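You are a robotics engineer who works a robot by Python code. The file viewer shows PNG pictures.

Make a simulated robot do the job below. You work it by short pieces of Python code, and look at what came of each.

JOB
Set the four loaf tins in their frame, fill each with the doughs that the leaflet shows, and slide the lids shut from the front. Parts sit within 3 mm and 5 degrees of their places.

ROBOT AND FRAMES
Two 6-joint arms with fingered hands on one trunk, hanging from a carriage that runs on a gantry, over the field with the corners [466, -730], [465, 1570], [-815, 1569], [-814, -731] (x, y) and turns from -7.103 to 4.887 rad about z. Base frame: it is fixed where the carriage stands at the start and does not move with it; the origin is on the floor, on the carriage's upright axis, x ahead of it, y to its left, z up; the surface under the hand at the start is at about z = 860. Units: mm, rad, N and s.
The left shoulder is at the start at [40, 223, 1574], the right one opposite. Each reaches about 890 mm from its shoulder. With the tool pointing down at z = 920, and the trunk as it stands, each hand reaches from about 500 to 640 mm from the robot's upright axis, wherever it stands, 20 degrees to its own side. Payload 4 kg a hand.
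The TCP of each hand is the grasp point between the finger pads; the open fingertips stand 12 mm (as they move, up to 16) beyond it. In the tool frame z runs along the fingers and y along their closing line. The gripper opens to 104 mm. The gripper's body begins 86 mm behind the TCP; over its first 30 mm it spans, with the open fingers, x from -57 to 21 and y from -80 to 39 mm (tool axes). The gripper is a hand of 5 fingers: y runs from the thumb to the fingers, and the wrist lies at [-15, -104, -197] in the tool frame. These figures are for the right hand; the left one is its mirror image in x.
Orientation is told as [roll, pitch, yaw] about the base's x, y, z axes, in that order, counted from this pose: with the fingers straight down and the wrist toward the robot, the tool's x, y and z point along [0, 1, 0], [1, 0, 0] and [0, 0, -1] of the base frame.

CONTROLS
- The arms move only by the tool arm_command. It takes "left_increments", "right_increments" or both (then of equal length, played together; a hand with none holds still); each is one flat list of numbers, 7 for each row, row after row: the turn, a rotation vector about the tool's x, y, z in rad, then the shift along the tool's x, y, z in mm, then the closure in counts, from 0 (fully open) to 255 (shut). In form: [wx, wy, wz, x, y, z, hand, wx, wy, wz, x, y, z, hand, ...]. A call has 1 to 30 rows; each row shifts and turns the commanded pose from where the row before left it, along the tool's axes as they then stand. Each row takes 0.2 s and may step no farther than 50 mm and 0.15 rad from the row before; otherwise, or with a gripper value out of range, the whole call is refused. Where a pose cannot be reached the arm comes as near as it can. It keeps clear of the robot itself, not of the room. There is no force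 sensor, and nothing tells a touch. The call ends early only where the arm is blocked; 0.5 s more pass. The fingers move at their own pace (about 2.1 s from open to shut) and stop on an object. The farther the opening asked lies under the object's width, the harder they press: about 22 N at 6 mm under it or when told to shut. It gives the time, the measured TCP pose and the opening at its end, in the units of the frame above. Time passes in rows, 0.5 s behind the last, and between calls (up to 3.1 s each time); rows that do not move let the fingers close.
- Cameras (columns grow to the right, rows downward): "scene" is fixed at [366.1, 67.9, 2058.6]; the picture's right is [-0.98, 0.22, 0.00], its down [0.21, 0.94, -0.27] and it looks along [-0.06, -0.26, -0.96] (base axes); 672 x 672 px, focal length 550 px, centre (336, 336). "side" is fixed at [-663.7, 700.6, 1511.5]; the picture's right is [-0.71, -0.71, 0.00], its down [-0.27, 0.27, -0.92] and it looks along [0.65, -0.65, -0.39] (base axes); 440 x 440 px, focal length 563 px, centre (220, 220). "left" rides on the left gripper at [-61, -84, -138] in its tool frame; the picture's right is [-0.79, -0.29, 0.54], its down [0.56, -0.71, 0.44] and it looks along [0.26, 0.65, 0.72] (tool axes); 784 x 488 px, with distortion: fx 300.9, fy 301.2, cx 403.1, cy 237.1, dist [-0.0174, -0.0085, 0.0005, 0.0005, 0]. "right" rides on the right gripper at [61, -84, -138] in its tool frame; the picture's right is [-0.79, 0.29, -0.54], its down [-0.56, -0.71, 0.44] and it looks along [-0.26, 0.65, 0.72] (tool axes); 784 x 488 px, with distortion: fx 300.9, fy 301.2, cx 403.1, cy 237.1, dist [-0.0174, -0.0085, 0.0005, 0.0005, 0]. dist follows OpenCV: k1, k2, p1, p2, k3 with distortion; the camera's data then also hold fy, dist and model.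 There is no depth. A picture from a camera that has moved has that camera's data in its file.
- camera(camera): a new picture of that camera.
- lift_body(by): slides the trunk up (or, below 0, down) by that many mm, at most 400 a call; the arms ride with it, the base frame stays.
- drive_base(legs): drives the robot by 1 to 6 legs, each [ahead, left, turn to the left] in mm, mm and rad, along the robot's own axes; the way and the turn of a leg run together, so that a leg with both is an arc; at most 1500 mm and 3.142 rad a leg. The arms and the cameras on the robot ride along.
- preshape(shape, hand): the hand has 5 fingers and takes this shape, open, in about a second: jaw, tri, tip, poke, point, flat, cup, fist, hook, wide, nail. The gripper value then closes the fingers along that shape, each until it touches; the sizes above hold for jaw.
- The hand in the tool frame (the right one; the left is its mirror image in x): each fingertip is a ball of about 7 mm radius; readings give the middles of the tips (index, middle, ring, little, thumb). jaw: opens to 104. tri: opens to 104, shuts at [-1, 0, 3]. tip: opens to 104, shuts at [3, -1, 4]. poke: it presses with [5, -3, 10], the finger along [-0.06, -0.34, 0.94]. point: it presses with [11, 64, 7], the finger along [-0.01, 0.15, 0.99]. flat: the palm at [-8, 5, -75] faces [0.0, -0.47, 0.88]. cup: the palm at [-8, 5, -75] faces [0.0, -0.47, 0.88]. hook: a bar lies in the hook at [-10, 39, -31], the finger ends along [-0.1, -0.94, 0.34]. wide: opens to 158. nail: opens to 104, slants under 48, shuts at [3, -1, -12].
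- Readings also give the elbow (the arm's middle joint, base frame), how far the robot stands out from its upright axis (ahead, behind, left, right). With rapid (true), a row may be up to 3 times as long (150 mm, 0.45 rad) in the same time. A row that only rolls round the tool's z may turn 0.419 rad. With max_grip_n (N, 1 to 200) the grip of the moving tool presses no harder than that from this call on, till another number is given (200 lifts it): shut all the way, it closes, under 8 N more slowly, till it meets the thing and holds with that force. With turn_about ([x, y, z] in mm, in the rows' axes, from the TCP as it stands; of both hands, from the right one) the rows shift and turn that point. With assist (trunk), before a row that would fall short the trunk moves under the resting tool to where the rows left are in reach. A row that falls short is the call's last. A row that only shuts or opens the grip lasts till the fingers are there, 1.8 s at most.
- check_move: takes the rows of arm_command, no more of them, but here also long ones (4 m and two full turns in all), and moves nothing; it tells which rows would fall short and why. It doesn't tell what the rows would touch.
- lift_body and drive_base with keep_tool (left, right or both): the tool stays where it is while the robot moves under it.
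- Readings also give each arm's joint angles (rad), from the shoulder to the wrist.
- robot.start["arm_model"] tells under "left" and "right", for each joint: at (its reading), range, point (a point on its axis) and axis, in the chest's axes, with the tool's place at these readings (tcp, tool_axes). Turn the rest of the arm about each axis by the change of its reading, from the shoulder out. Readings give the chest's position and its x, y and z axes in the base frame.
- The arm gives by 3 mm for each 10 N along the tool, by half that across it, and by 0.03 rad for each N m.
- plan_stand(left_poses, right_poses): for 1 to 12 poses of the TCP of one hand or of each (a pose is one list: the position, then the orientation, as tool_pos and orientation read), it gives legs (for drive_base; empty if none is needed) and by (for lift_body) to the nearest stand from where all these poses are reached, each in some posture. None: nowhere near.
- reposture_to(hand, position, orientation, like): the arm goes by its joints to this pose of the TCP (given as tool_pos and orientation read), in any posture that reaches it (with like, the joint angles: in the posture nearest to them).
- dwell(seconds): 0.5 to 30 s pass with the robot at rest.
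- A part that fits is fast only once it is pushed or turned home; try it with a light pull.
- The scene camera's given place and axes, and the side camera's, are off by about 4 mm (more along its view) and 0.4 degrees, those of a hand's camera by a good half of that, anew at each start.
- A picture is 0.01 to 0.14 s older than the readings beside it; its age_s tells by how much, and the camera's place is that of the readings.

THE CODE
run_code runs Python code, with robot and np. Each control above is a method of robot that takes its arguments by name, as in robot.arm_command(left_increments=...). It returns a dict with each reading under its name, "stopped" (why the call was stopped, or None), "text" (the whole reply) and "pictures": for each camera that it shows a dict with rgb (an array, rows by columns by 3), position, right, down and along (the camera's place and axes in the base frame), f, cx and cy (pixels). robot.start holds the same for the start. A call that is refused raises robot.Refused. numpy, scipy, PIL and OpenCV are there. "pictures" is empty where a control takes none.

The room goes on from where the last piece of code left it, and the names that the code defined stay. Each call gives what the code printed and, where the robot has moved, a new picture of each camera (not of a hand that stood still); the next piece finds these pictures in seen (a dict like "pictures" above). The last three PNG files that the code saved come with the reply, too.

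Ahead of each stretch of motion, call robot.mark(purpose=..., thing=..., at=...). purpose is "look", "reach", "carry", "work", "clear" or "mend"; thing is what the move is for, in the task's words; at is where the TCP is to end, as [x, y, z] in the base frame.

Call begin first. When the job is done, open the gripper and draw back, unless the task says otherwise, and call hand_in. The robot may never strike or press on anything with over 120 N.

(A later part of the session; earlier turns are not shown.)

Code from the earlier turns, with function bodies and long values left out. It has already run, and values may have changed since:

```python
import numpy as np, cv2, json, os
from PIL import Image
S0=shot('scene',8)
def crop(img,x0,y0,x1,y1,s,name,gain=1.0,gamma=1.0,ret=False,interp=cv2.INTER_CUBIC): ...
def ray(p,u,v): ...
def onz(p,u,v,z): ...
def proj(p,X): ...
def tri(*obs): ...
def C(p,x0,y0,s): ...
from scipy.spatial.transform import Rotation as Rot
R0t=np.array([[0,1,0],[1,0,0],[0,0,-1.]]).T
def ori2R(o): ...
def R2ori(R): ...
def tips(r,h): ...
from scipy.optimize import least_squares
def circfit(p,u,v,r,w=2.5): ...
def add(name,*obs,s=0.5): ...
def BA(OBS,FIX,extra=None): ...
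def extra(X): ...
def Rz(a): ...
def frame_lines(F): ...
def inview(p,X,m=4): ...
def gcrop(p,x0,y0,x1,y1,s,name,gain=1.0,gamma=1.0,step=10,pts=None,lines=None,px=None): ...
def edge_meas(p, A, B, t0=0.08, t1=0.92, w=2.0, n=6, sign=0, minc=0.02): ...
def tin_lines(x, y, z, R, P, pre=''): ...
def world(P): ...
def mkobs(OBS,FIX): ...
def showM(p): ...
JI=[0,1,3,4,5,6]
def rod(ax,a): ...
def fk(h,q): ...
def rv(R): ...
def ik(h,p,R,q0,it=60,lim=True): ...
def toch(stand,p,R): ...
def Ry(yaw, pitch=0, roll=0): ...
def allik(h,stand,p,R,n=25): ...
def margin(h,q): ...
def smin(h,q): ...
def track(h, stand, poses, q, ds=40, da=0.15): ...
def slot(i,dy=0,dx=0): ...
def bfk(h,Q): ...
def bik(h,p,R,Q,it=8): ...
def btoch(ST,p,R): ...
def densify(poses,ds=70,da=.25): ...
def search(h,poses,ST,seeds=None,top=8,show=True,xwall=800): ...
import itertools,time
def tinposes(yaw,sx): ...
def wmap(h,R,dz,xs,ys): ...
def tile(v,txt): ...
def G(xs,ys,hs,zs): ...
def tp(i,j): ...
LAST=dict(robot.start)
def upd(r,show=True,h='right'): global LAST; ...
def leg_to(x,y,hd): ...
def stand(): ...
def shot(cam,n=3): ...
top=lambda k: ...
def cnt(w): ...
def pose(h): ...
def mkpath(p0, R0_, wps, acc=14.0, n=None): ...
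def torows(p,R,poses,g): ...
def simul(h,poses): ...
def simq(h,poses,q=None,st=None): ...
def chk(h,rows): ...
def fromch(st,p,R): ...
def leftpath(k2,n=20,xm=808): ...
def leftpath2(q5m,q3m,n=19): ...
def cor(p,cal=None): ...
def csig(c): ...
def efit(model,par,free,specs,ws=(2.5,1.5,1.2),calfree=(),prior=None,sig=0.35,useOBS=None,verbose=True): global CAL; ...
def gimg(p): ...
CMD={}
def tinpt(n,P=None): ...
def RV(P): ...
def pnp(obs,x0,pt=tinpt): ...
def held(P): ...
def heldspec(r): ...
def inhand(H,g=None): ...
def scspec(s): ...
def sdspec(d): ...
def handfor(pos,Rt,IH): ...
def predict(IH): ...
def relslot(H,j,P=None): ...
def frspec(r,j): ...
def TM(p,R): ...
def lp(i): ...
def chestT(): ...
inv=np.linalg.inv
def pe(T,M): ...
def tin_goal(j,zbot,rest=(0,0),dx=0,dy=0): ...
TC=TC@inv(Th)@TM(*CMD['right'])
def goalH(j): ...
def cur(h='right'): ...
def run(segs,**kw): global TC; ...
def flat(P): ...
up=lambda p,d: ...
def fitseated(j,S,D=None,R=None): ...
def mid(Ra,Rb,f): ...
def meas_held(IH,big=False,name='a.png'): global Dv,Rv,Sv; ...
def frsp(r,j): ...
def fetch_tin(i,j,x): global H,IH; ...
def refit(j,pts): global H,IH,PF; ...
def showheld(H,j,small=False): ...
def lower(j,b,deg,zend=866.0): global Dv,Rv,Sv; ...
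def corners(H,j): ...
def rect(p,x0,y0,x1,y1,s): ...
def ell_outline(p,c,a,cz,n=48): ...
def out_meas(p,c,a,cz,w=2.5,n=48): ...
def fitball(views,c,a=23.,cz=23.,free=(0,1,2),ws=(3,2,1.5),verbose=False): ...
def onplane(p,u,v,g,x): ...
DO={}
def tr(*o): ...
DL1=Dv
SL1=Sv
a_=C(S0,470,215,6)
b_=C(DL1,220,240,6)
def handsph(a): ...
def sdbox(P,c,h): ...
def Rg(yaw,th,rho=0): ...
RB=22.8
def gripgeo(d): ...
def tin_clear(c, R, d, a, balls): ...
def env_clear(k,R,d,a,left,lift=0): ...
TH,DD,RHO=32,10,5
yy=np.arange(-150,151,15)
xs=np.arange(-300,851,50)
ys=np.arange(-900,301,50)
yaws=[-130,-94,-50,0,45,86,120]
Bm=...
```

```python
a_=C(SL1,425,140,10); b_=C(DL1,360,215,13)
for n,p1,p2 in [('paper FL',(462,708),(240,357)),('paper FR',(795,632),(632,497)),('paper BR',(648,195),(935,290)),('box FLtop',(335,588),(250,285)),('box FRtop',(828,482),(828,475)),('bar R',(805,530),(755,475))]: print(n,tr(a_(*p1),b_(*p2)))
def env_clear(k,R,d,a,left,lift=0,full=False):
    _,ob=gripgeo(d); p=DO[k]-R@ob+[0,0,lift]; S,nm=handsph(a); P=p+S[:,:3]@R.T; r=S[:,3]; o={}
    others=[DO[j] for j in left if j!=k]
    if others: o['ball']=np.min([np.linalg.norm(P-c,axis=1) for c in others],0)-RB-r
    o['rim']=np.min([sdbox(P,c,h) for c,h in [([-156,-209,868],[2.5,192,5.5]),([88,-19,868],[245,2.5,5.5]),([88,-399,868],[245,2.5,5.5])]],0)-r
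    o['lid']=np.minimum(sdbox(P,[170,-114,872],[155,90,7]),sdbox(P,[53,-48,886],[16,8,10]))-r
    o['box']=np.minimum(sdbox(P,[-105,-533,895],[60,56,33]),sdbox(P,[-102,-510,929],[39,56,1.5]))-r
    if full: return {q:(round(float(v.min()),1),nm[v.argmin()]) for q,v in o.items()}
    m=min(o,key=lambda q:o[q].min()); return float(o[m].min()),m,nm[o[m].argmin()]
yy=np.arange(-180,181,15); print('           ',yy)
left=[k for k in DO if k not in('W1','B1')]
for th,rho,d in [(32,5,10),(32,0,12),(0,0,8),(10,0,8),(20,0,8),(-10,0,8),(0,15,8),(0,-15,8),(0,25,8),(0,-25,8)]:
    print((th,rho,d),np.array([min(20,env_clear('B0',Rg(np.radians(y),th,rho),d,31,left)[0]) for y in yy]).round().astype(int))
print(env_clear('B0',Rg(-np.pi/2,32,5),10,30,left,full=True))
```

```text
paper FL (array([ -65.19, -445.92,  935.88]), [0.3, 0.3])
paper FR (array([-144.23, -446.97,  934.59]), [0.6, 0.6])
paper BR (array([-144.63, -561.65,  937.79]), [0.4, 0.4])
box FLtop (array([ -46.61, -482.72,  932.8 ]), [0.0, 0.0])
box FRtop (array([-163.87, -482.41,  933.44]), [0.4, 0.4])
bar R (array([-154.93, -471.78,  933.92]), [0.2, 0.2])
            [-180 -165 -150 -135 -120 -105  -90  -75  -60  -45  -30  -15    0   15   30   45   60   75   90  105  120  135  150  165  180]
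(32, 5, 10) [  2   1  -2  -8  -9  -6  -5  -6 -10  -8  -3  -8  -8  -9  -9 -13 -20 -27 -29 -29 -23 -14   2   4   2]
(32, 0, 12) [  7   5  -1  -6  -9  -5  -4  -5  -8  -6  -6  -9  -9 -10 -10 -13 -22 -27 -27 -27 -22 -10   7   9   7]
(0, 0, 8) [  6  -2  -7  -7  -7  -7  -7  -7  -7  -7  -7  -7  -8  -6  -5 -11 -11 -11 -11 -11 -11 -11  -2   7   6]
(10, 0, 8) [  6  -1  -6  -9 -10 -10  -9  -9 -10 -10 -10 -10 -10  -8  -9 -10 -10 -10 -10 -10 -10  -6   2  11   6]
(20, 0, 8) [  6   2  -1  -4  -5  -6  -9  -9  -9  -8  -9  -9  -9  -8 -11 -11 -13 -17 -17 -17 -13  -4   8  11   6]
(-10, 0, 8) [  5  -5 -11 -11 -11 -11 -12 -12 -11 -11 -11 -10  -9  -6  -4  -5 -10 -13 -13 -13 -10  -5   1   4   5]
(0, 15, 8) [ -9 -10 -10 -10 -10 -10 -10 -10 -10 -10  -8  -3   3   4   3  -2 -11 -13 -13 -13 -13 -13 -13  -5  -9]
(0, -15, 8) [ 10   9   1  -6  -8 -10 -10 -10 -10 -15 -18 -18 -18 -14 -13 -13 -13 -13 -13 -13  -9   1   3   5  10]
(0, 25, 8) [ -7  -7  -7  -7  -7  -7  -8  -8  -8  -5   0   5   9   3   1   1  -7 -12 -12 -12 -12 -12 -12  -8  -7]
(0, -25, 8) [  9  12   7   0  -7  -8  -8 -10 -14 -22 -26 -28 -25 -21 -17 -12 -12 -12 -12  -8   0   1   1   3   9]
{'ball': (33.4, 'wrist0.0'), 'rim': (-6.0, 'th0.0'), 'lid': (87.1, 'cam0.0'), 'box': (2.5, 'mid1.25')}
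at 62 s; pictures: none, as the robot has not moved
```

```python
def env_clear(k,R,d,a,left,off=(0,0,0),full=False):
    _,ob=gripgeo(d); p=DO[k]-R@ob+off; S,nm=handsph(a); P=p+S[:,:3]@R.T; r=S[:,3]; o={}
    others=[DO[j] for j in left if j!=k]
    if others: o['ball']=np.min([np.linalg.norm(P-c,axis=1) for c in others],0)-RB-r
    o['rim']=np.min([sdbox(P,c,h) for c,h in [([-156,-209,868],[2.5,192,5.5]),([88,-19,868],[245,2.5,5.5]),([88,-399,868],[245,2.5,5.5])]],0)-r
    o['lid']=np.minimum(sdbox(P,[170,-114,872],[155,90,7]),sdbox(P,[53,-48,886],[16,8,10]))-r
    o['box']=np.min([sdbox(P,[-105,-538,897],[60,56,37]),sdbox(P,[-104.5,-504,935],[40,58,2]),sdbox(P,[-105,-477,932],[50,6,3])],0)-r
    if full: return {q:(round(float(v.min()),1),nm[v.argmin()]) for q,v in o.items()}
    m=min(o,key=lambda q:o[q].min()); return float(o[m].min()),m,nm[o[m].argmin()]
CL={'B':(32,5,10,30),'F':(32,5,10,30),'M':(0,0,8,31.5)}
YS={'B':np.arange(-200,-49,7.5),'F':np.arange(40,125,7.5),'M':np.arange(-200,140,7.5)}
# pairwise tables
BASE={};PAIR={}
for c,(th,rho,d,a) in CL.items():
    for k in DO:
        Rs=[Rg(np.radians(y),th,rho) for y in YS[c]]
        BASE[c,k]=np.array([env_clear(k,R,d,a,[])[0] for R in Rs])
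        for j in DO:
            if j!=k and np.linalg.norm(DO[j]-DO[k])<130: PAIR[c,k,j]=np.array([env_clear(k,R,d,a,[j],full=True)['ball'][0] for R in Rs])
WANT=[dict(B='W',M='B',F='W'),dict(B='B',M='W',F='G'),dict(B='B',M='G',F='B'),dict(B='G',M='W',F='G')]
from functools import lru_cache
@lru_cache(None)
def opts(c,k,left):
    v=BASE[c,k].copy()
    for j in left:
        if (c,k,j) in PAIR: v=np.minimum(v,PAIR[c,k,j])
    return v
def solve(order):
    @lru_cache(None)
    def f(i,left,y0):
        if i==12: return 0,()
        t,c=order[i]; best=(1e9,())
        for k in left:
            if k[0]!=WANT[t][c]: continue
            v=opts(c,k,left); ok=v>=5
            if not ok.any(): continue
            for y1 in {'B':[-94],'F':[86],'M':[-94,86]}[c]:
                cost=abs(YS[c]-y0)+abs(YS[c]-y1)+.3*abs(YS[c]-y1)+6*np.maximum(0,12-v)+1e6*~ok+(c=='F')*max(0,-DO[k][1]-250)*.5; n=cost.argmin()
                r=f(i+1,left-{k},y1)
                if cost[n]+r[0]<best[0]: best=(cost[n]+r[0],((t,c,k,float(YS[c][n]),y1,round(float(v[n]),1)),)+r[1])
        return best
    return f(0,frozenset(DO),0)
res=[]
for bits in itertools.product([0,1],repeat=4):
    order=[(t,c) for t in range(4) for c in (('B','F','M') if bits[t] else ('F','B','M'))]; res.append(solve(order))
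res.sort(key=lambda r:r[0])
for r in res[:3]: print(round(r[0]),r[1])
print(YS['B'],BASE['B','B0'].round(),BASE['M','B0'][:8].round())
```

```text
1000000000 ()
1000000000 ()
1000000000 ()
[-200.  -192.5 -185.  -177.5 -170.  -162.5 -155.  -147.5 -140.  -132.5 -125.  -117.5 -110.  -102.5  -95.   -87.5  -80.   -72.5  -65.   -57.5  -50. ] [-5. -6. -7. -7. -8. -8. -7. -7. -6. -7. -8. -9. -8. -7. -6. -6. -7. -8. -9. -8. -7.] [ -0.   4.  -0.  -4.  -8. -12. -12. -12.]
at 62 s; pictures: none, as the robot has not moved
```

```python
left=[k for k in DO if k not in('W1',)]
yy=np.arange(-210,-139,10); print('      ',yy)
for th,rho,d in [(0,0,8),(0,-6,8),(0,-10,8),(0,-15,8),(32,-8,10),(32,-14,10),(32,-20,10)]:
    print((th,rho,d),np.array([min(20,env_clear('B0',Rg(np.radians(y),th,rho),d,31,left)[0]) for y in yy]).round().astype(int),env_clear('B0',Rg(np.pi,th,rho),d,31,left,full=True))
yy=np.arange(-40,51,10); print('      ',yy)
for th,rho,d in [(0,15,8),(0,20,8),(0,25,8),(0,30,8),(0,35,8)]:
    print((th,rho,d),np.array([min(20,env_clear('B0',Rg(np.radians(y),th,rho),d,31,left)[0]) for y in yy]).round().astype(int),env_clear('B0',Rg(0,th,rho),d,31,left,full=True))
for th,d,rho,drop in [(0,8,-10,10),(0,8,-10,13),(0,8,-8,11),(0,8,25,16),(0,8,25,22),(0,8,20,16)]:
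    a,_=gripgeo(d); R=Rg(-np.pi/2,th,rho); print('mid',th,d,rho,drop,round(a,1),tin_clear([0,0,-39.5+drop],R,d,a+2,[56,-56]))
```

```text
[-210 -200 -190 -180 -170 -160 -150 -140]
(0, 0, 8) [ -5   0   3  -3  -8 -12 -12 -12] {'ball': (22.7, 'lit2.0'), 'rim': (13.4, 'mid0.0'), 'lid': (205.7, 'lit1.0'), 'box': (-2.9, 'idx2.25')}
(0, -6, 8) [ -1   4   9   3  -2  -8 -11 -11] {'ball': (15.9, 'lit2.0'), 'rim': (12.2, 'mid0.0'), 'lid': (199.8, 'lit1.0'), 'box': (3.1, 'idx2.25')}
(0, -10, 8) [  2   5   8   7   2  -4  -9 -11] {'ball': (11.4, 'lit2.0'), 'rim': (11.4, 'mid0.0'), 'lid': (196.0, 'lit0.5'), 'box': (7.1, 'idx2.25')}
(0, -15, 8) [ 3  4  7  6  6  1 -4 -9] {'ball': (5.6, 'lit2.0'), 'rim': (10.5, 'mid0.0'), 'lid': (187.5, 'wrist0.25'), 'box': (11.4, 'idx2.0')}
(32, -8, 10) [ 8  8  7  6  5  3 -2 -5] {'ball': (23.0, 'th2.0'), 'rim': (16.7, 'th1.0'), 'lid': (170.3, 'wrist1.0'), 'box': (6.2, 'idx1.75')}
(32, -14, 10) [13 14 13 12  9  3 -2 -5] {'ball': (21.7, 'lit2.0'), 'rim': (16.3, 'th1.0'), 'lid': (157.8, 'wrist1.0'), 'box': (11.9, 'idx1.5')}
(32, -20, 10) [16 16 18 16  9  3 -2 -5] {'ball': (16.4, 'lit2.0'), 'rim': (15.8, 'th1.0'), 'lid': (145.0, 'wrist1.0'), 'box': (17.1, 'idx1.5')}
       [-40 -30 -20 -10   0  10  20  30  40  50]
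(0, 15, 8) [ -7  -7  -7  -6  -3  -2  -2  -2  -6 -11] {'ball': (32.6, 'th1.0'), 'rim': (10.8, 'idx0.0'), 'lid': (205.8, 'idx2.25'), 'box': (-3.5, 'ring1.75')}
(0, 20, 8) [ -7  -7  -7  -4   0   0   0   1  -2 -10] {'ball': (30.5, 'th1.0'), 'rim': (9.9, 'idx0.0'), 'lid': (200.7, 'idx2.5'), 'box': (0.1, 'lit2.0')}
(0, 25, 8) [-8 -7 -4  0  2  2  2  1  1 -7] {'ball': (27.6, 'th1.25'), 'rim': (9.1, 'idx0.0'), 'lid': (194.2, 'idx3.0'), 'box': (2.1, 'lit2.0')}
(0, 30, 8) [-8 -4  0  4  5  4  1  0  0 -4] {'ball': (24.7, 'th1.5'), 'rim': (8.1, 'idx0.25'), 'lid': (187.4, 'idx3.0'), 'box': (4.6, 'lit2.0')}
(0, 35, 8) [-5  0  4  7  7  3  0 -1 -1 -1] {'ball': (21.1, 'th1.5'), 'rim': (7.0, 'idx0.25'), 'lid': (180.7, 'idx3.0'), 'box': (8.7, 'lit2.0')}
mid 0 8 -10 10 27.1 {'side': (1.7, 'ring2.0'), 'end': (32.8, 'mid2.0'), 'floor': (25.5, 'mid0.0'), 'ball': (1.9, 'th0.0')}
mid 0 8 -10 13 27.1 {'side': (3.1, 'mid1.5'), 'end': (33.8, 'mid2.0'), 'floor': (28.5, 'mid0.0'), 'ball': (3.7, 'th0.0')}
mid 0 8 -8 11 27.1 {'side': (3.7, 'mid1.5'), 'end': (33.3, 'mid2.0'), 'floor': (26.8, 'mid0.0'), 'ball': (2.5, 'th0.0')}
mid 0 8 25 16 27.1 {'side': (-5.8, 'idx1.5'), 'end': (35.9, 'mid2.0'), 'floor': (28.9, 'idx0.0'), 'ball': (5.3, 'th0.0')}
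mid 0 8 25 22 27.1 {'side': (-2.8, 'idx1.25'), 'end': (38.6, 'mid1.75'), 'floor': (34.9, 'idx0.0'), 'ball': (9.4, 'idx0.0')}
mid 0 8 20 16 27.1 {'side': (-2.7, 'idx1.5'), 'end': (36.3, 'mid1.75'), 'floor': (29.9, 'idx0.0'), 'ball': (5.4, 'th0.0')}
at 62 s; pictures: none, as the robot has not moved
```

```python
import time
S=shot('scene',4); D=shot('side',4); Rr=shot('right',3)
from PIL import Image
Image.fromarray(S['rgb'].astype(np.uint8)).resize((1344,1344),Image.LANCZOS).save('s.png')
Image.fromarray(D['rgb'].astype(np.uint8)).resize((1100,1100),Image.LANCZOS).save('d.png')
Image.fromarray(Rr['rgb'].astype(np.uint8)).resize((1568,976),Image.LANCZOS).save('r.png')
print(LAST['text'])
```

```text
clock: 61.8
left_tool_pos: [574.3, 281.8, 1005.5]
left_orientation: [0.005, 0.032, 0.047]
left_gripper_width: 21.7
left_shape: jaw
left_fingertips: [[-6.7, 17.2, 4.4], [9.3, 17.6, 4.2], [26.6, 19.7, 0.4], [46.6, 20.1, -11.9], [-0.4, -18.8, 3.4]]
left_joint angles: [-0.799, 0.031, 0.0, 2.222, 2.651, 1.04, -2.143]
left_elbow: [299.0, 535.5, 1311.3]
right_tool_pos: [329.8, -183.6, 985.1]
right_orientation: [0.005, 0.001, 0.001]
right_gripper_width: 96.5
right_shape: tri
right_fingertips: [[10.5, 55.0, 3.9], [-10.1, 57.5, 3.6], [-26.3, -6.8, -53.2], [-42.0, -10.2, -56.0], [0.3, -58.7, 2.9]]
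right_joint angles: [-0.356, 0.274, 0.0, 1.892, 0.705, -1.04, -0.801]
right_elbow: [24.8, 38.7, 1254.8]
trunk travel left (down, up): [-747.0, 53.0]
robot x, y, heading: [278.2, 240.4, -0.755]
stands out: [397.0, 250.0, 303.0, 404.0]
chest position: [275.2, 239.2, 1573.4]
chest axes: [[0.7298, -0.6837, 0.0], [0.6837, 0.7298, 0.0], [0.0, 0.0, 1.0]]
at 62 s; pictures: s.png, d.png, r.png
```

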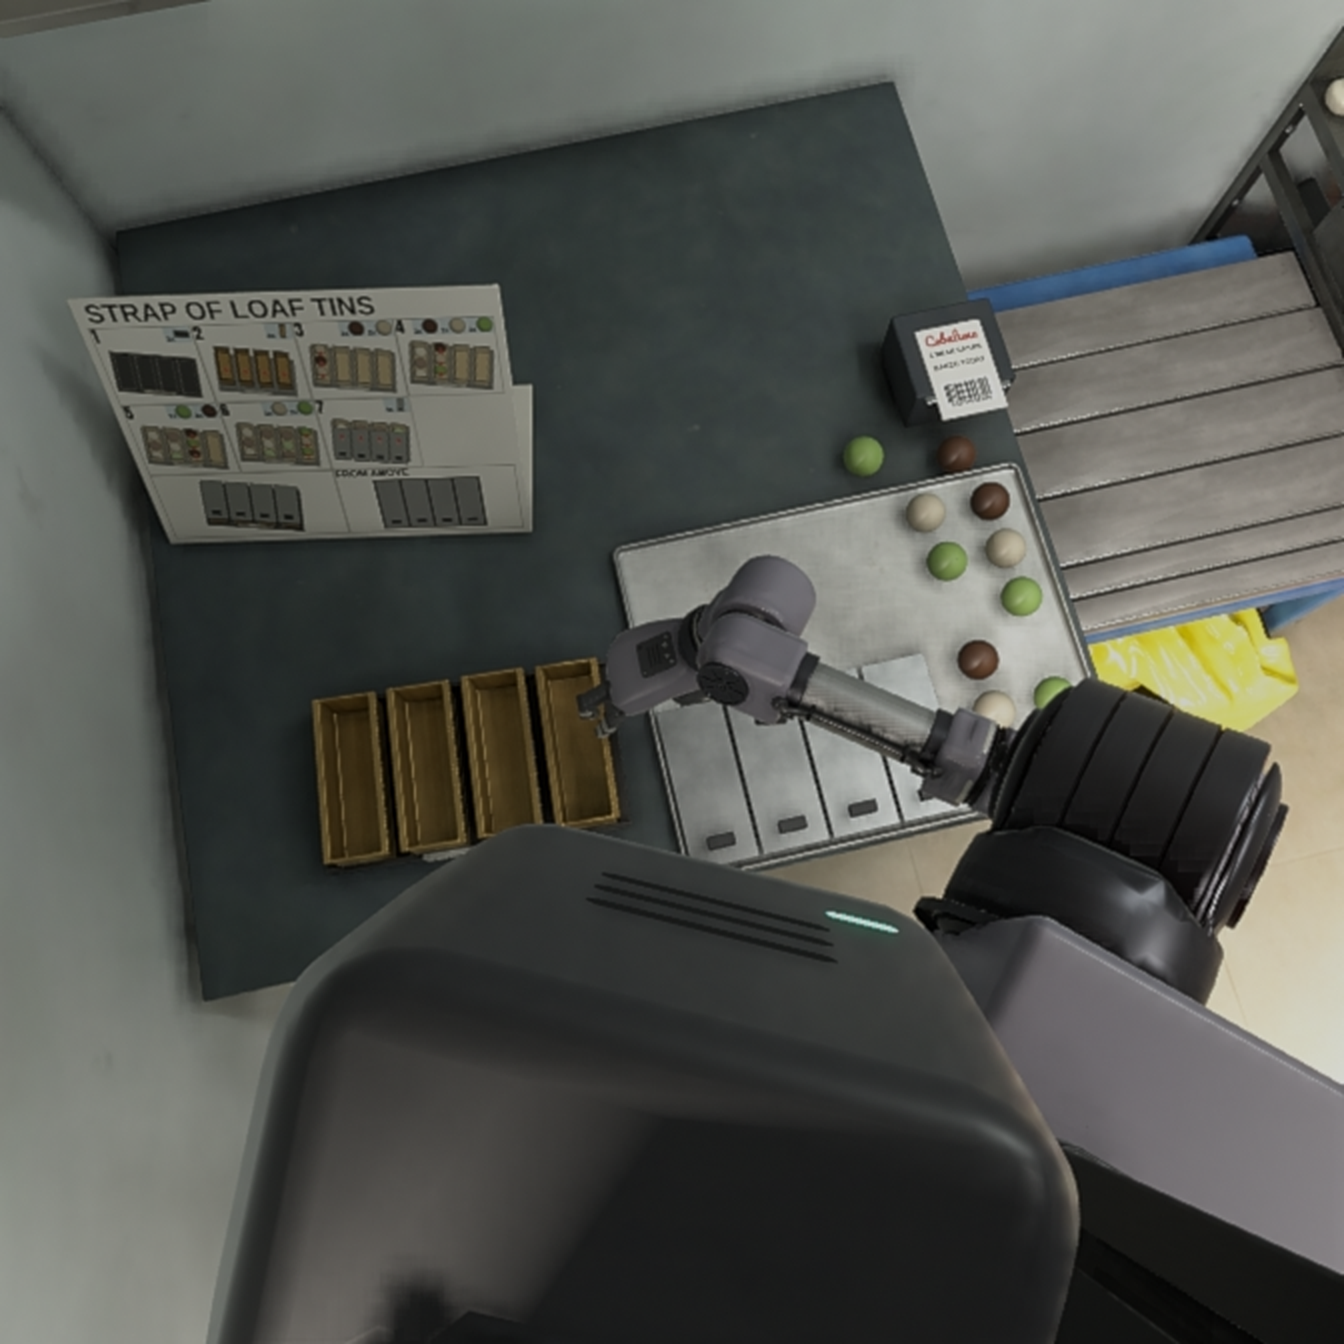

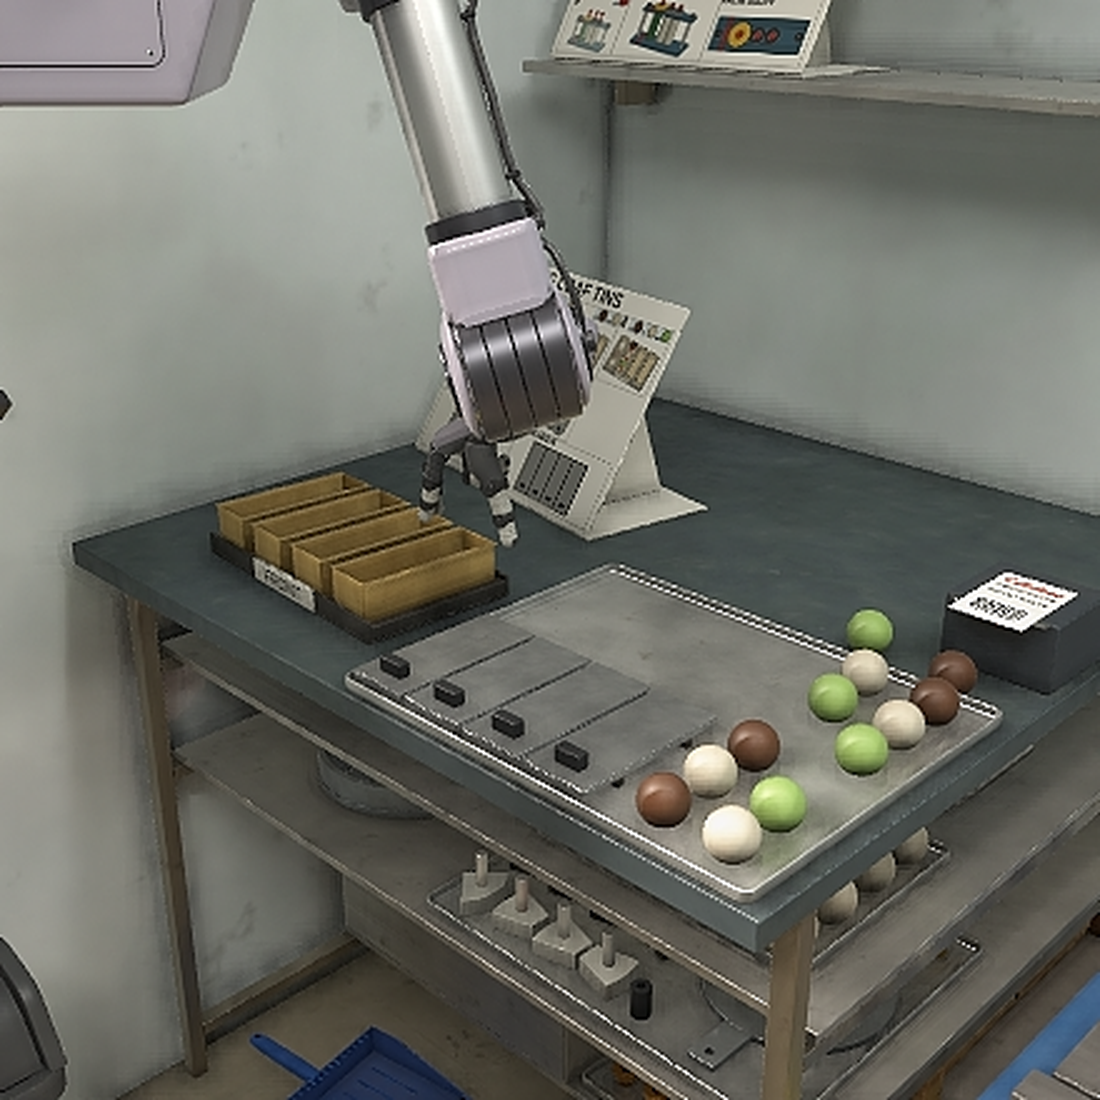

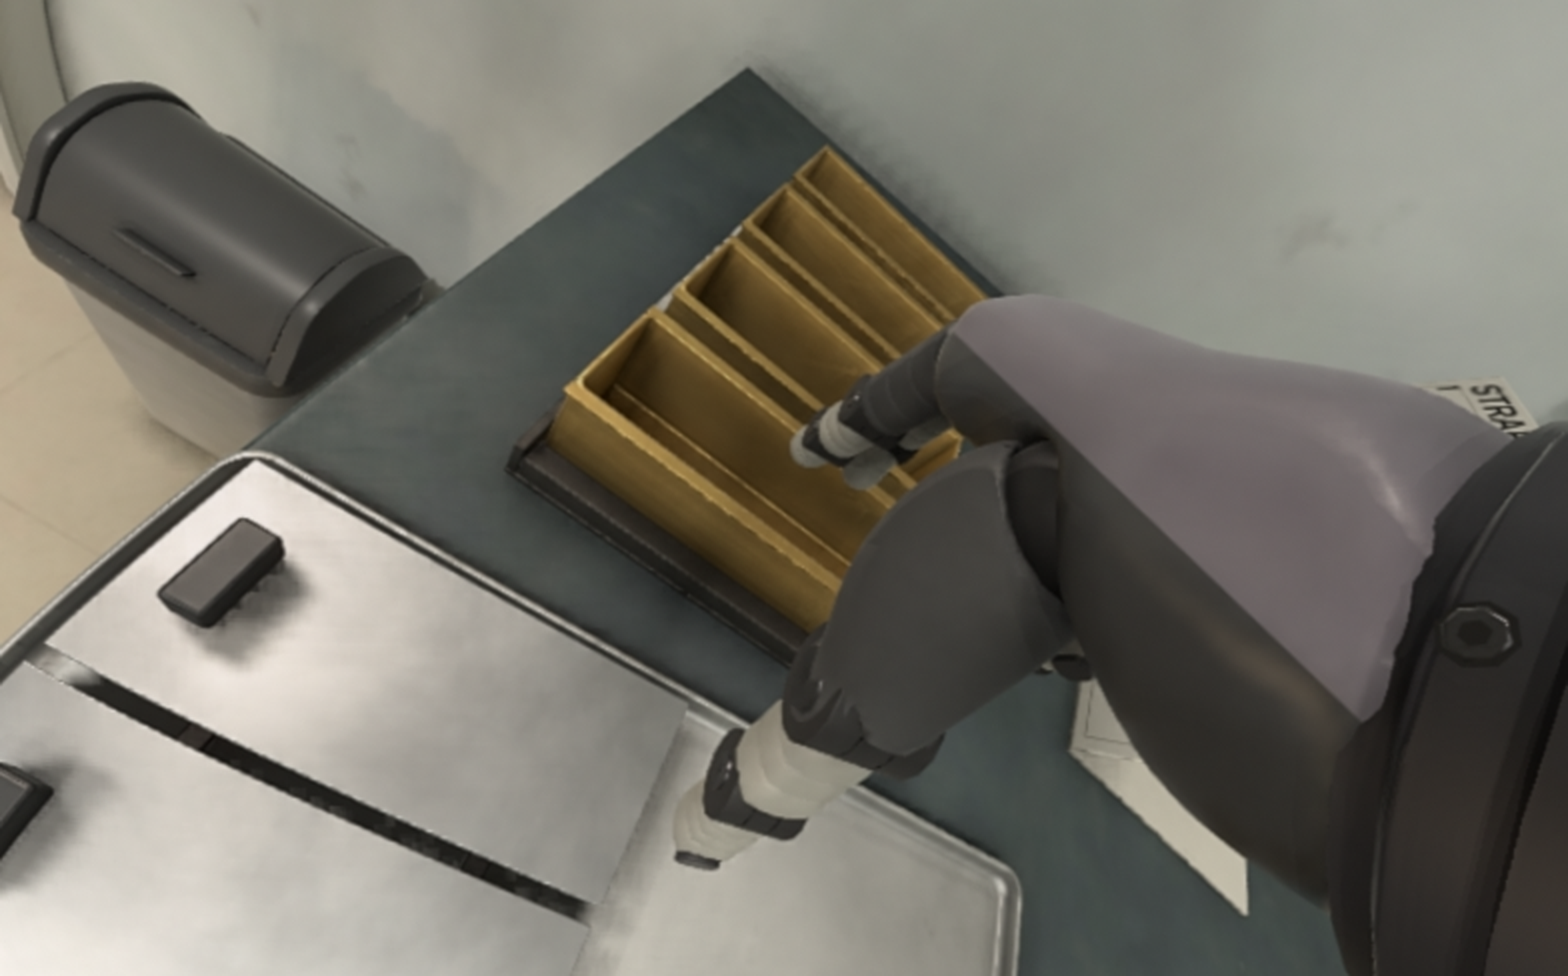

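```python
def solve2(order,y00):
    @lru_cache(None)
    def f(i,left,y0):
        if i==12: return 0,()
        t,c=order[i]; best=(1e9,())
        if (t,c)==(0,'M'):
            r=f(i+1,left-{'B0'},-94); return r[0],((t,c,'B0',-187.,-94,0),)+r[1]
        for k in left:
            if k[0]!=WANT[t][c] or k=='B0': continue
            v=opts(c,k,left); ok=v>=5
            if not ok.any(): continue
            for y1 in {'B':[-94],'F':[86],'M':[-94,86]}[c]:
                cost=abs(YS[c]-y0)+abs(YS[c]-y1)+.3*abs(YS[c]-y1)+6*np.maximum(0,12-v)+1e6*~ok+(c=='F')*max(0,-DO[k][1]-250)*.5; n=cost.argmin()
                r=f(i+1,left-{k},y1)
                if cost[n]+r[0]<best[0]: best=(cost[n]+r[0],((t,c,k,float(YS[c][n]),y1,round(float(v[n]),1)),)+r[1])
        return best
    return f(0,frozenset(DO),y00)
import itertools
res=[]
for o in itertools.product(['FBM','BFM'],repeat=4):
    order=[(t,c) for t in range(4) for c in o[t]]
    r=solve2(order,43); res.append((r[0],o,r[1]))
res.sort(key=lambda x:x[0])
for r in res[:4]:
    print(round(r[0]),r[1]); 
    for s in r[2]: print('   ',s)
```

```text
874 ('FBM', 'BFM', 'FBM', 'BFM')
    (0, 'F', 'W3', 40.0, 86, 12.9)
    (0, 'B', 'W2', -50.0, -94, 5.5)
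    (0, 'M', 'B0', -187.0, -94, 0)
    (1, 'B', 'B2', -95.0, -94, 27.8)
    (1, 'F', 'G3', 85.0, 86, 16.6)
    (1, 'M', 'W4', 85.0, 86, 10.5)
    (2, 'F', 'B3', 85.0, 86, 28.9)
    (2, 'B', 'B1', -87.5, -94, 27.2)
    (2, 'M', 'G0', -95.0, -94, 12.7)
    (3, 'B', 'G1', -95.0, -94, 18.4)
    (3, 'F', 'G2', 85.0, 86, 13.5)
    (3, 'M', 'W1', 85.0, 86, 9.7)
962 ('BFM', 'BFM', 'FBM', 'BFM')
    (0, 'B', 'W2', -50.0, -94, 5.5)
    (0, 'F', 'W3', 40.0, 86, 12.9)
    (0, 'M', 'B0', -187.0, -94, 0)
    (1, 'B', 'B2', -95.0, -94, 27.8)
    (1, 'F', 'G3', 85.0, 86, 16.6)
    (1, 'M', 'W4', 85.0, 86, 10.5)
    (2, 'F', 'B3', 85.0, 86, 28.9)
    (2, 'B', 'B1', -87.5, -94, 27.2)
    (2, 'M', 'G0', -95.0, -94, 12.7)
    (3, 'B', 'G1', -95.0, -94, 18.4)
    (3, 'F', 'G2', 85.0, 86, 13.5)
    (3, 'M', 'W1', 85.0, 86, 9.7)
1054 ('FBM', 'BFM', 'FBM', 'FBM')
    (0, 'F', 'W3', 40.0, 86, 12.9)
    (0, 'B', 'W2', -50.0, -94, 5.5)
    (0, 'M', 'B0', -187.0, -94, 0)
    (1, 'B', 'B2', -95.0, -94, 27.8)
    (1, 'F', 'G3', 85.0, 86, 16.6)
    (1, 'M', 'W4', 85.0, 86, 10.5)
    (2, 'F', 'B3', 85.0, 86, 28.9)
    (2, 'B', 'B1', -87.5, -94, 27.2)
    (2, 'M', 'G0', 85.0, 86, 14.0)
    (3, 'F', 'G2', 85.0, 86, 13.5)
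    (3, 'B', 'G1', -87.5, -94, 19.8)
    (3, 'M', 'W1', -95.0, -94, 9.6)
1054 ('FBM', 'BFM', 'BFM', 'FBM')
    (0, 'F', 'W3', 40.0, 86, 12.9)
    (0, 'B', 'W2', -50.0, -94, 5.5)
    (0, 'M', 'B0', -187.0, -94, 0)
    (1, 'B', 'B2', -95.0, -94, 27.8)
    (1, 'F', 'G3', 85.0, 86, 16.6)
    (1, 'M', 'W4', 85.0, 86, 10.5)
    (2, 'B', 'B1', -87.5, -94, 27.2)
    (2, 'F', 'B3', 85.0, 86, 28.9)
    (2, 'M', 'G0', 85.0, 86, 14.0)
    (3, 'F', 'G2', 85.0, 86, 13.5)
    (3, 'B', 'G1', -87.5, -94, 19.8)
    (3, 'M', 'W1', -95.0, -94, 9.6)
at 62 s; pictures: none, as the robot has not moved
```

```python
left=frozenset(DO)-{'W3'}
for k in ['W1','W2','W4']:
    print(k,[(int(y),round(float(v),1)) for y,v in zip(YS['B'],opts('B',k,left))])
print('W3',[(int(y),round(float(v),1)) for y,v in zip(YS['F'],opts('F','W3',frozenset(DO)))])
for y in (30,35,40,45,50,55):
    print(y,env_clear('W3',Rg(np.radians(y),32,5),10,31.5,list(DO),full=True))
for y in (-120,-130,-140,-150,-160):
    print(y,env_clear('W1',Rg(np.radians(y),32,5),10,31.5,list(left),full=True))
for lf in (left-{'W1'},left-{'W2'}):
  for y in (-170,-180,-187,-195):
    print(y,env_clear('B0',Rg(np.radians(y),0,-9),8,31.5,list(lf),full=True))
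print(gripgeo(10),gripgeo(8))
```

```text
W1 [(-200, 12.1), (-192, 16.8), (-185, 22.0), (-177, 27.3), (-170, 30.0), (-162, 29.0), (-155, 26.2), (-147, 24.2), (-140, 21.3), (-132, 15.7), (-125, 9.9), (-117, 4.2), (-110, -1.4), (-102, -6.9), (-95, -11.8), (-87, -15.0), (-80, -15.6), (-72, -13.3), (-65, -8.9), (-57, -3.4), (-50, 2.6)]
W2 [(-200, -1.3), (-192, -6.1), (-185, -9.4), (-177, -10.4), (-170, -8.9), (-162, -5.3), (-155, -0.3), (-147, 5.4), (-140, 11.6), (-132, 8.9), (-125, 3.1), (-117, -2.6), (-110, -7.9), (-102, -12.7), (-95, -16.5), (-87, -17.6), (-80, -15.7), (-72, -11.5), (-65, -6.1), (-57, -0.2), (-50, 5.5)]
W4 [(-200, -1.5), (-192, -6.3), (-185, -9.5), (-177, -10.5), (-170, -9.0), (-162, -5.3), (-155, -0.2), (-147, 5.6), (-140, 6.3), (-132, 3.4), (-125, 1.3), (-117, -0.4), (-110, -1.4), (-102, -2.2), (-95, -2.7), (-87, -2.7), (-80, -2.4), (-72, -1.6), (-65, -0.9), (-57, 0.5), (-50, 2.4)]
W3 [(40, 12.9), (47, 7.5), (55, 1.7), (62, -4.0), (70, -9.4), (77, -14.6), (85, -18.4), (92, -19.5), (100, -17.2), (107, -12.6), (115, -7.0), (122, -0.9)]
30 {'ball': (4.4, 'th1.25'), 'rim': (55.2, 'th2.0'), 'lid': (35.3, 'mid0.0'), 'box': (185.9, 'wrist1.0')}
35 {'ball': (8.6, 'th1.25'), 'rim': (57.5, 'th2.0'), 'lid': (35.7, 'mid0.0'), 'box': (170.0, 'wrist1.0')}
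40 {'ball': (12.8, 'th1.25'), 'rim': (60.3, 'th2.0'), 'lid': (36.2, 'mid0.0'), 'box': (154.9, 'wrist1.0')}
45 {'ball': (9.4, 'th1.0'), 'rim': (63.4, 'th2.0'), 'lid': (36.8, 'mid0.0'), 'box': (140.8, 'wrist1.0')}
50 {'ball': (5.5, 'th1.0'), 'rim': (66.7, 'cam0.0'), 'lid': (37.5, 'mid0.0'), 'box': (128.3, 'wrist1.0')}
55 {'ball': (1.5, 'th1.0'), 'rim': (64.6, 'cam0.0'), 'lid': (38.3, 'mid0.0'), 'box': (117.7, 'wrist1.0')}
-120 {'ball': (5.9, 'th1.0'), 'rim': (26.8, 'idx0.0'), 'lid': (67.5, 'wrist0.5'), 'box': (64.5, 'idx0.75')}
-130 {'ball': (13.7, 'th1.0'), 'rim': (27.0, 'idx0.0'), 'lid': (70.3, 'wrist0.75'), 'box': (62.6, 'idx1.0')}
-140 {'ball': (21.3, 'th0.75'), 'rim': (27.4, 'idx0.0'), 'lid': (74.6, 'wrist1.0'), 'box': (61.4, 'idx1.0')}
-150 {'ball': (24.8, 'lit1.0'), 'rim': (28.1, 'idx0.0'), 'lid': (83.3, 'wrist1.0'), 'box': (61.0, 'idx1.0')}
-160 {'ball': (28.0, 'lit1.0'), 'rim': (29.1, 'idx0.0'), 'lid': (98.5, 'wrist1.0'), 'box': (61.4, 'idx1.0')}
-170 {'ball': (14.5, 'lit1.75'), 'rim': (15.8, 'th0.0'), 'lid': (195.3, 'wrist0.25'), 'box': (0.5, 'idx2.25')}
-180 {'ball': (12.5, 'lit2.0'), 'rim': (11.6, 'mid0.0'), 'lid': (197.0, 'lit0.75'), 'box': (6.1, 'idx2.25')}
-187 {'ball': (12.7, 'lit2.0'), 'rim': (8.8, 'mid0.0'), 'lid': (194.3, 'lit1.0'), 'box': (10.1, 'idx2.25')}
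-195 {'ball': (13.8, 'ring2.0'), 'rim': (6.4, 'mid0.0'), 'lid': (192.2, 'lit1.0'), 'box': (9.5, 'th1.75')}
-170 {'ball': (14.5, 'lit1.75'), 'rim': (15.8, 'th0.0'), 'lid': (195.3, 'wrist0.25'), 'box': (0.5, 'idx2.25')}
-180 {'ball': (12.5, 'lit2.0'), 'rim': (11.6, 'mid0.0'), 'lid': (197.0, 'lit0.75'), 'box': (6.1, 'idx2.25')}
-187 {'ball': (12.7, 'lit2.0'), 'rim': (8.8, 'mid0.0'), 'lid': (194.3, 'lit1.0'), 'box': (10.1, 'idx2.25')}
-195 {'ball': (13.8, 'ring2.0'), 'rim': (6.4, 'mid0.0'), 'lid': (192.2, 'lit1.0'), 'box': (9.5, 'th1.75')}
(np.float64(26.45589016748133), array([-0.3 ,  0.77, 13.5 ])) (np.float64(27.12826582303927), array([-0.3 ,  0.75, 11.5 ]))
at 62 s; pictures: none, as the robot has not moved
```

```python
rad=np.radians
q0=np.array(LAST['right_joint angles'])[JI]
def grasp(c,R,d): return np.array(c,float)-R@gripgeo(d)[1]
st0=(0,0,0,1574.)
for nm,R,d,xs,ys in [('F',Rg(rad(86),32,5),10,(150,200,250),(-100,-150,-200,-250,-300)),('B',Rg(rad(-94),32,5),10,(150,200,250),(-350,-400,-450,-500,-550))]:
    for x in xs:
        row=[]
        for y in ys:
            P=mkpath([330,-272,985],Ry(rad(43)),[([400,-330,1000],Ry(0),50,0),(grasp([x,y,960],R,d),R,50,0)] if nm=='B' else [(grasp([x,y,960],R,d),R,50,0)])
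            o=simq('right',P,q0,st0); o2=simq('right',[(grasp([x,y,z],R,d),R) for z in (960,920,880)],o[4],st0)
            row.append('%d: e%.0f m%.2f s%.0f/%.0f q2 %.2f'%(y,o2[0],o2[1],o[2],o2[2],o2[4][1]))
        print(nm,x,row)
for h in (2,3,4,5,6):
    print(h,tin_clear([0,-55.5,-39.5+h],Rg(rad(-90),32,5),10,29,[55.5]))
```

```text
F 150 ['-100: e0 m0.55 s99/99 q2 0.14', '-150: e0 m0.58 s95/94 q2 0.26', '-200: e0 m0.59 s91/86 q2 0.36', '-250: e0 m0.57 s88/75 q2 0.44', '-300: e0 m0.48 s87/57 q2 0.50']
F 200 ['-100: e0 m0.54 s102/95 q2 0.14', '-150: e0 m0.64 s99/89 q2 0.24', '-200: e0 m0.60 s96/81 q2 0.34', '-250: e0 m0.54 s93/67 q2 0.42', '-300: e0 m0.44 s91/46 q2 0.48']
F 250 ['-100: e0 m0.53 s105/88 q2 0.13', '-150: e0 m0.62 s102/81 q2 0.23', '-200: e0 m0.57 s99/71 q2 0.32', '-250: e0 m0.50 s97/54 q2 0.39', '-300: e0 m0.40 s86/20 q2 0.45']
B 150 ['-350: e0 m0.19 s77/94 q2 -0.16', '-400: e0 m0.30 s79/97 q2 -0.08', '-450: e0 m0.41 s80/96 q2 0.01', '-500: e0 m0.51 s81/93 q2 0.10', '-550: e0 m0.59 s82/87 q2 0.19']
B 200 ['-350: e0 m0.19 s80/86 q2 -0.16', '-400: e0 m0.30 s81/90 q2 -0.07', '-450: e0 m0.41 s82/89 q2 0.01', '-500: e0 m0.50 s83/86 q2 0.10', '-550: e0 m0.59 s84/79 q2 0.18']
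B 250 ['-350: e0 m0.21 s82/74 q2 -0.15', '-400: e0 m0.31 s83/78 q2 -0.07', '-450: e0 m0.41 s84/78 q2 0.01', '-500: e0 m0.50 s85/74 q2 0.10', '-550: e0 m0.58 s86/66 q2 0.18']
2 {'side': (1.0, 'ring1.0'), 'end': (3.2, 'mid0.0'), 'floor': (4.3, 'th0.0'), 'ball': (20.8, 'th2.0')}
3 {'side': (1.9, 'ring1.0'), 'end': (3.2, 'mid0.0'), 'floor': (5.3, 'th0.0'), 'ball': (21.4, 'th2.0')}
4 {'side': (2.9, 'ring1.0'), 'end': (3.2, 'mid0.0'), 'floor': (6.3, 'th0.0'), 'ball': (22.1, 'th2.0')}
5 {'side': (3.8, 'ring1.0'), 'end': (3.2, 'mid0.0'), 'floor': (7.3, 'th0.0'), 'ball': (22.7, 'th2.0')}
6 {'side': (4.8, 'ring1.0'), 'end': (3.2, 'mid0.0'), 'floor': (8.3, 'th0.0'), 'ball': (23.4, 'th2.0')}
at 62 s; pictures: none, as the robot has not moved
```

```python
def drive(x,y,hd,show=True):
    global TC
    T0=chestT(); leg=leg_to(x,y,hd)
    r=upd(robot.drive_base(legs=[leg]),False)
    TC=chestT()@inv(T0)@TC; CMD['right']=(TC[:3,3].copy(),TC[:3,:3].copy())
    q,Q=pose('right')
    if show: print('t',r['clock'],'stop',r['stopped'],'stand',np.round(stand(),3),'aim',np.round([x,y,hd],3),'meas-cmd',q-TC[:3,3],1000*rv(Q@TC[:3,:3].T))
    if r['stopped']: print(r['text'])
    return r
def standfor(c,rel,hd): 
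    v=np.array(c[:2])-(Rz(hd)@[rel[0],rel[1],0])[:2]; return float(v[0]),float(v[1]),float(hd)
LEFT=list(DO)
k='W3'; Rk=Rg(rad(41),32,5); pg=grasp(DO[k],Rk,10)
for s in (0,10,20,30,50): print(s,env_clear(k,Rk,10,31.5,LEFT,off=-s*Rk[:,2]))
robot.mark(purpose='reach',thing='white dough',at=pg.tolist())
drive(*standfor(DO[k],(200,-180),rad(41-86)))
r=run([([(pg-70*Rk[:,2],Rk,45,30),(pg-22*Rk[:,2],Rk,30,0)],cnt(49))])
print(LAST['right_fingertips'])
H=shot('right',3); D=shot('side',3)
gcrop(cor(H),250,150,550,450,4,'h.png',pts=ell_outline(H,DO[k],22.8,22.6,24)[0])
u,v=proj(cor(D),DO[k])[0].astype(int); gcrop(cor(D),u-70,v-90,u+70,v+50,7,'d.png',pts=tips(LAST,'right'))
```

```text
0 (12.518132256192459, 'ball', 'th0.75')
10 (14.109179747431385, 'ball', 'th0.25')
20 (16.01958429476509, 'ball', 'th0.0')
30 (18.455234587074003, 'ball', 'th0.0')
50 (25.564020286631308, 'ball', 'th0.0')
t 64.6 stop None stand [ -52.9   144.7    -0.79 1573.7 ] aim [-53.32 147.81  -0.79] meas-cmd [-0.9   0.13  0.4 ] [3.06 1.9  0.75]
rows 11 err 0.0 margin 0.62 smin 93 dq 0.20 [-0.32  0.35  1.34  1.64 -1.38 -2.17]
t 67.2 stop None | right [-58.6, -128.3, 911.6] [-0.104, -0.558, 0.773] w 48.0 | base [-52.0, 144.7, -0.782]
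  off target [-2.84  3.17  1.11] [ 0.57 -2.05  2.37]
[[8.4, 31.7, 3.8], [-9.7, 30.7, 4.5], [-26.0, -6.9, -54.4], [-41.5, -9.5, -61.6], [0.1, -32.1, 3.0]]
at 67 s; pictures: scene, right, left, side, h.png, d.png
```

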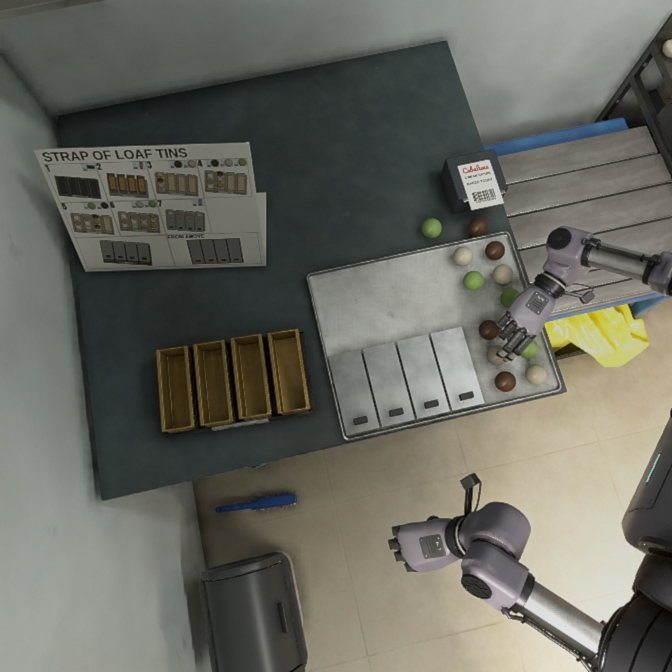

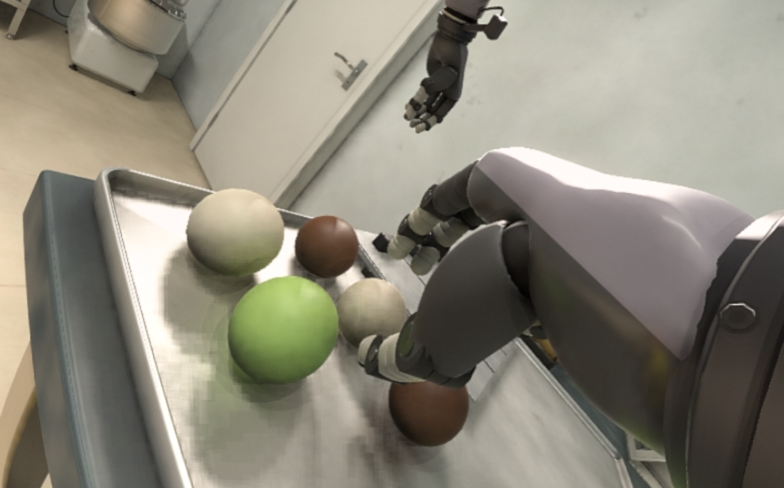

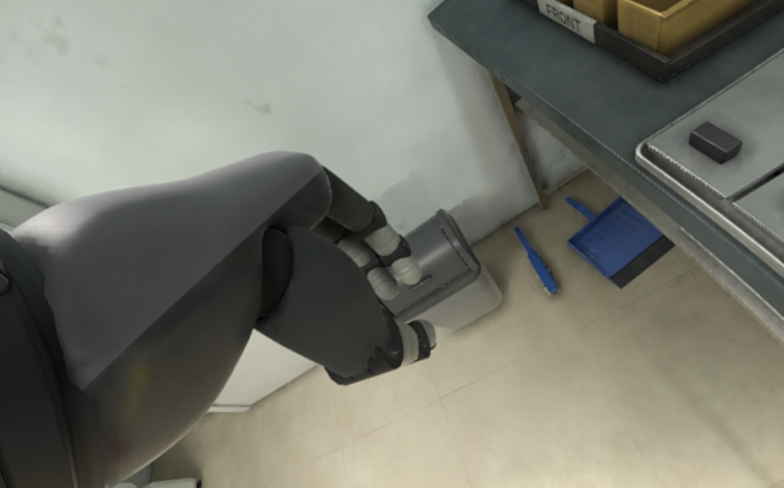

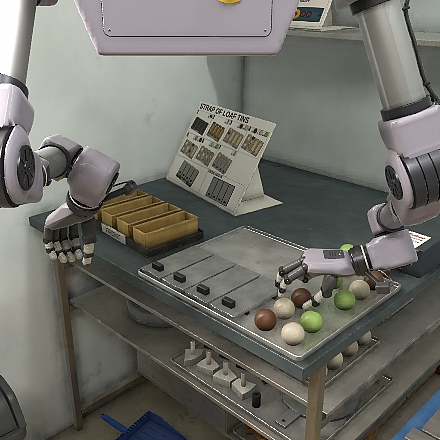

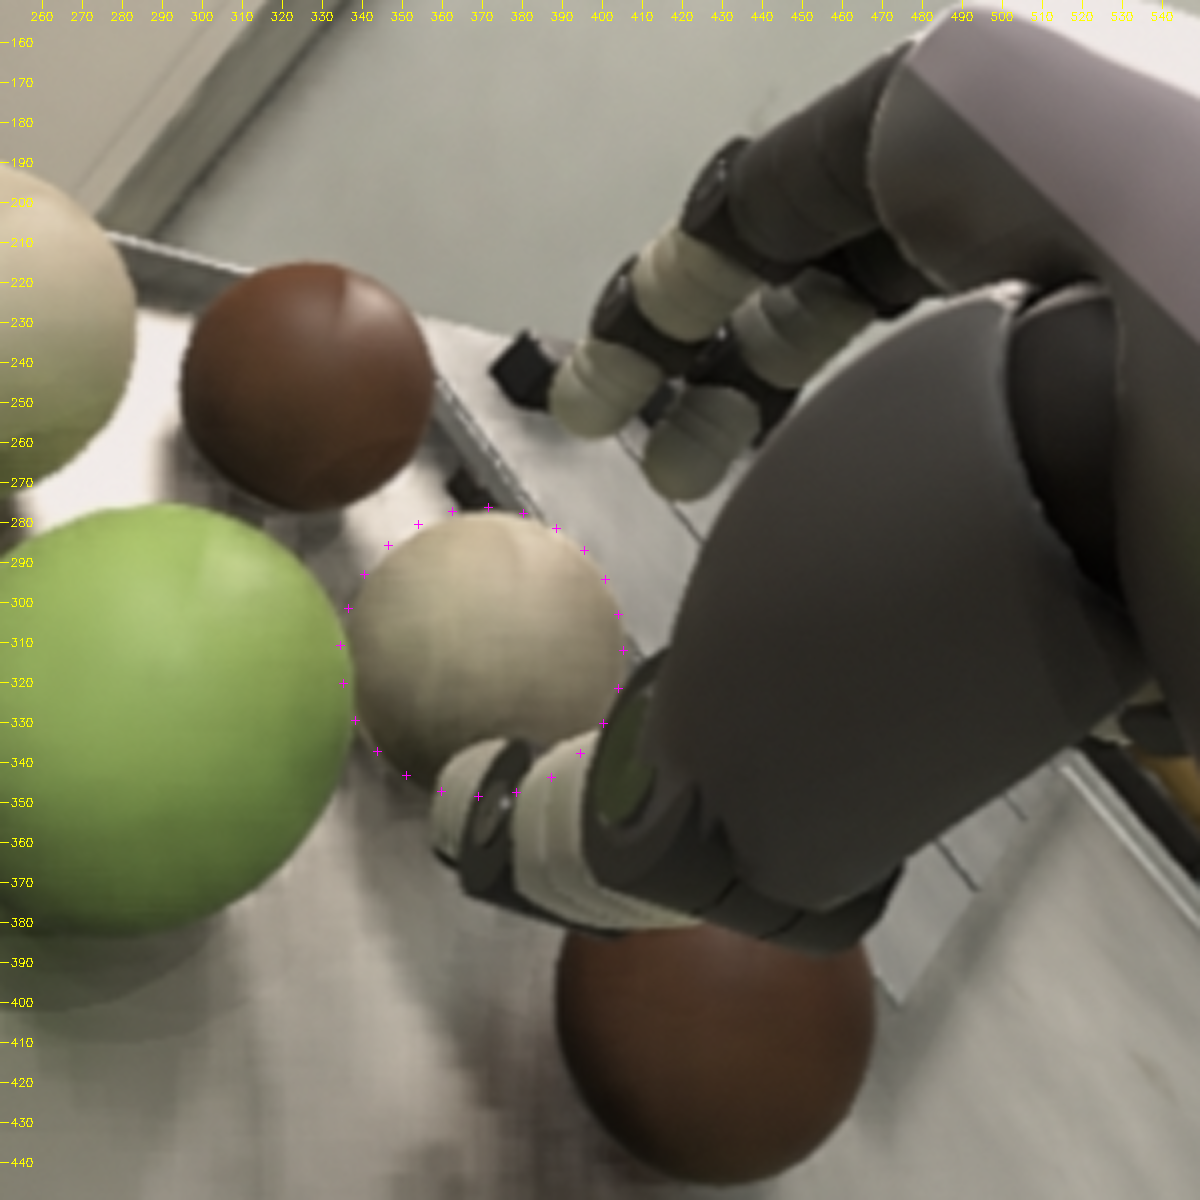

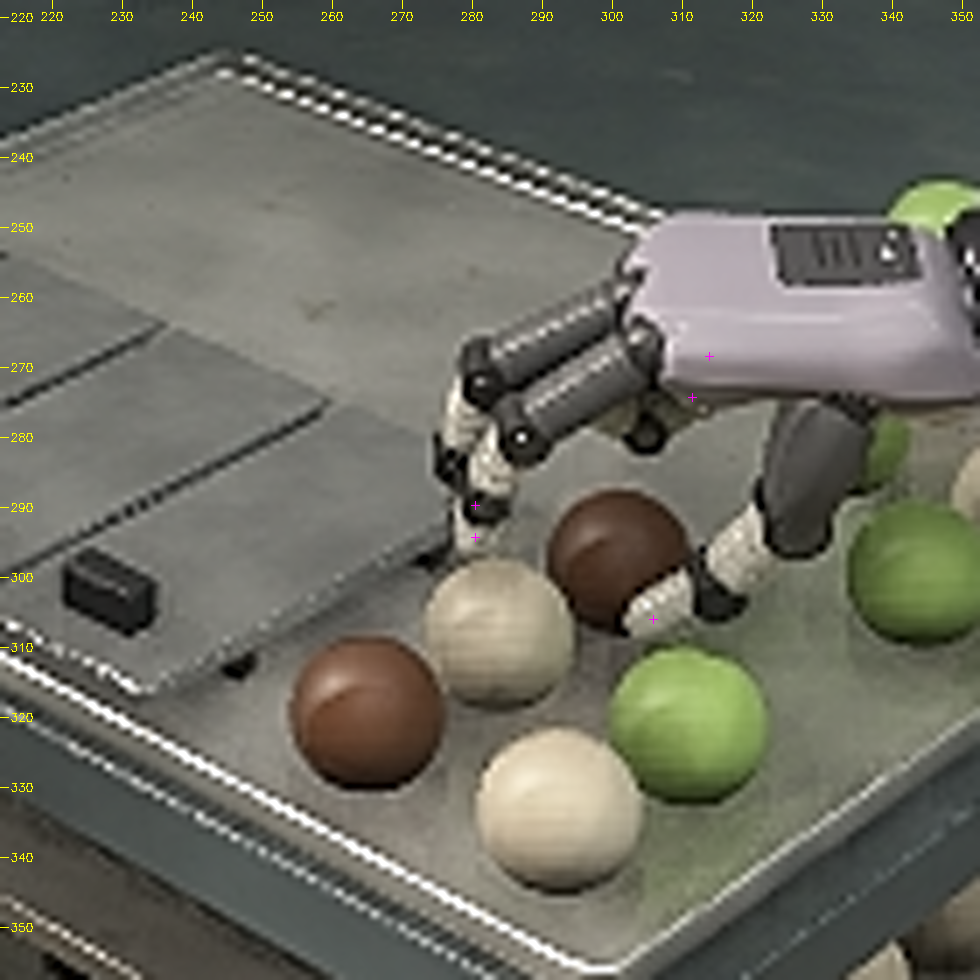

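```python
def locate(H,keys,ws=(3,2,1.5),prior=1.5,verbose=True):
    # true hand position = reading + delta, from the doughs in view
    d=np.zeros(3)
    for w in ws:
        M=[(k,*out_meas(H,DO[k]-d,22.8,22.6,2*w)) for k in keys]
        f=lambda y: np.concatenate([((ell_outline(H,DO[k]-y,22.8,22.6)[1]-uv)*nn).sum(1)[i]/.8 for k,i,uv,nn in M]+[y/prior])
        s=least_squares(f,d,loss='cauchy'); d=s.x
    if verbose: print('delta',d,'n',len(s.fun),'med',np.median(abs(s.fun)).round(2))
    return d
d5=locate(H,['W3','B3','G3','W4','B2']); d1=locate(H,['W3'])
for k_ in ['W3','B3','G3','W4','B2']: print(k_,fitball([H],DO[k_],22.8,22.6)-DO[k_])
print(H['position'], pose('right')[0]+pose('right')[1]@[61,-84,-138])
```

```text
delta [-0.03  2.37  0.33] n 218 med 0.67
delta [-2.69 -0.16  1.18] n 47 med 0.71
Traceback (most recent call last):
  File "code79", line 12, in <module>
    for k_ in ['W3','B3','G3','W4','B2']: print(k_,fitball([H],DO[k_],22.8,22.6)-DO[k_])
                                                   ~~~~~~~~~~~~~~~~~~~~~~~~~~~~~^~~~~~~
ValueError: operands could not be broadcast together with shapes (5,) (3,)
at 67 s; pictures: none, as the robot has not moved
```

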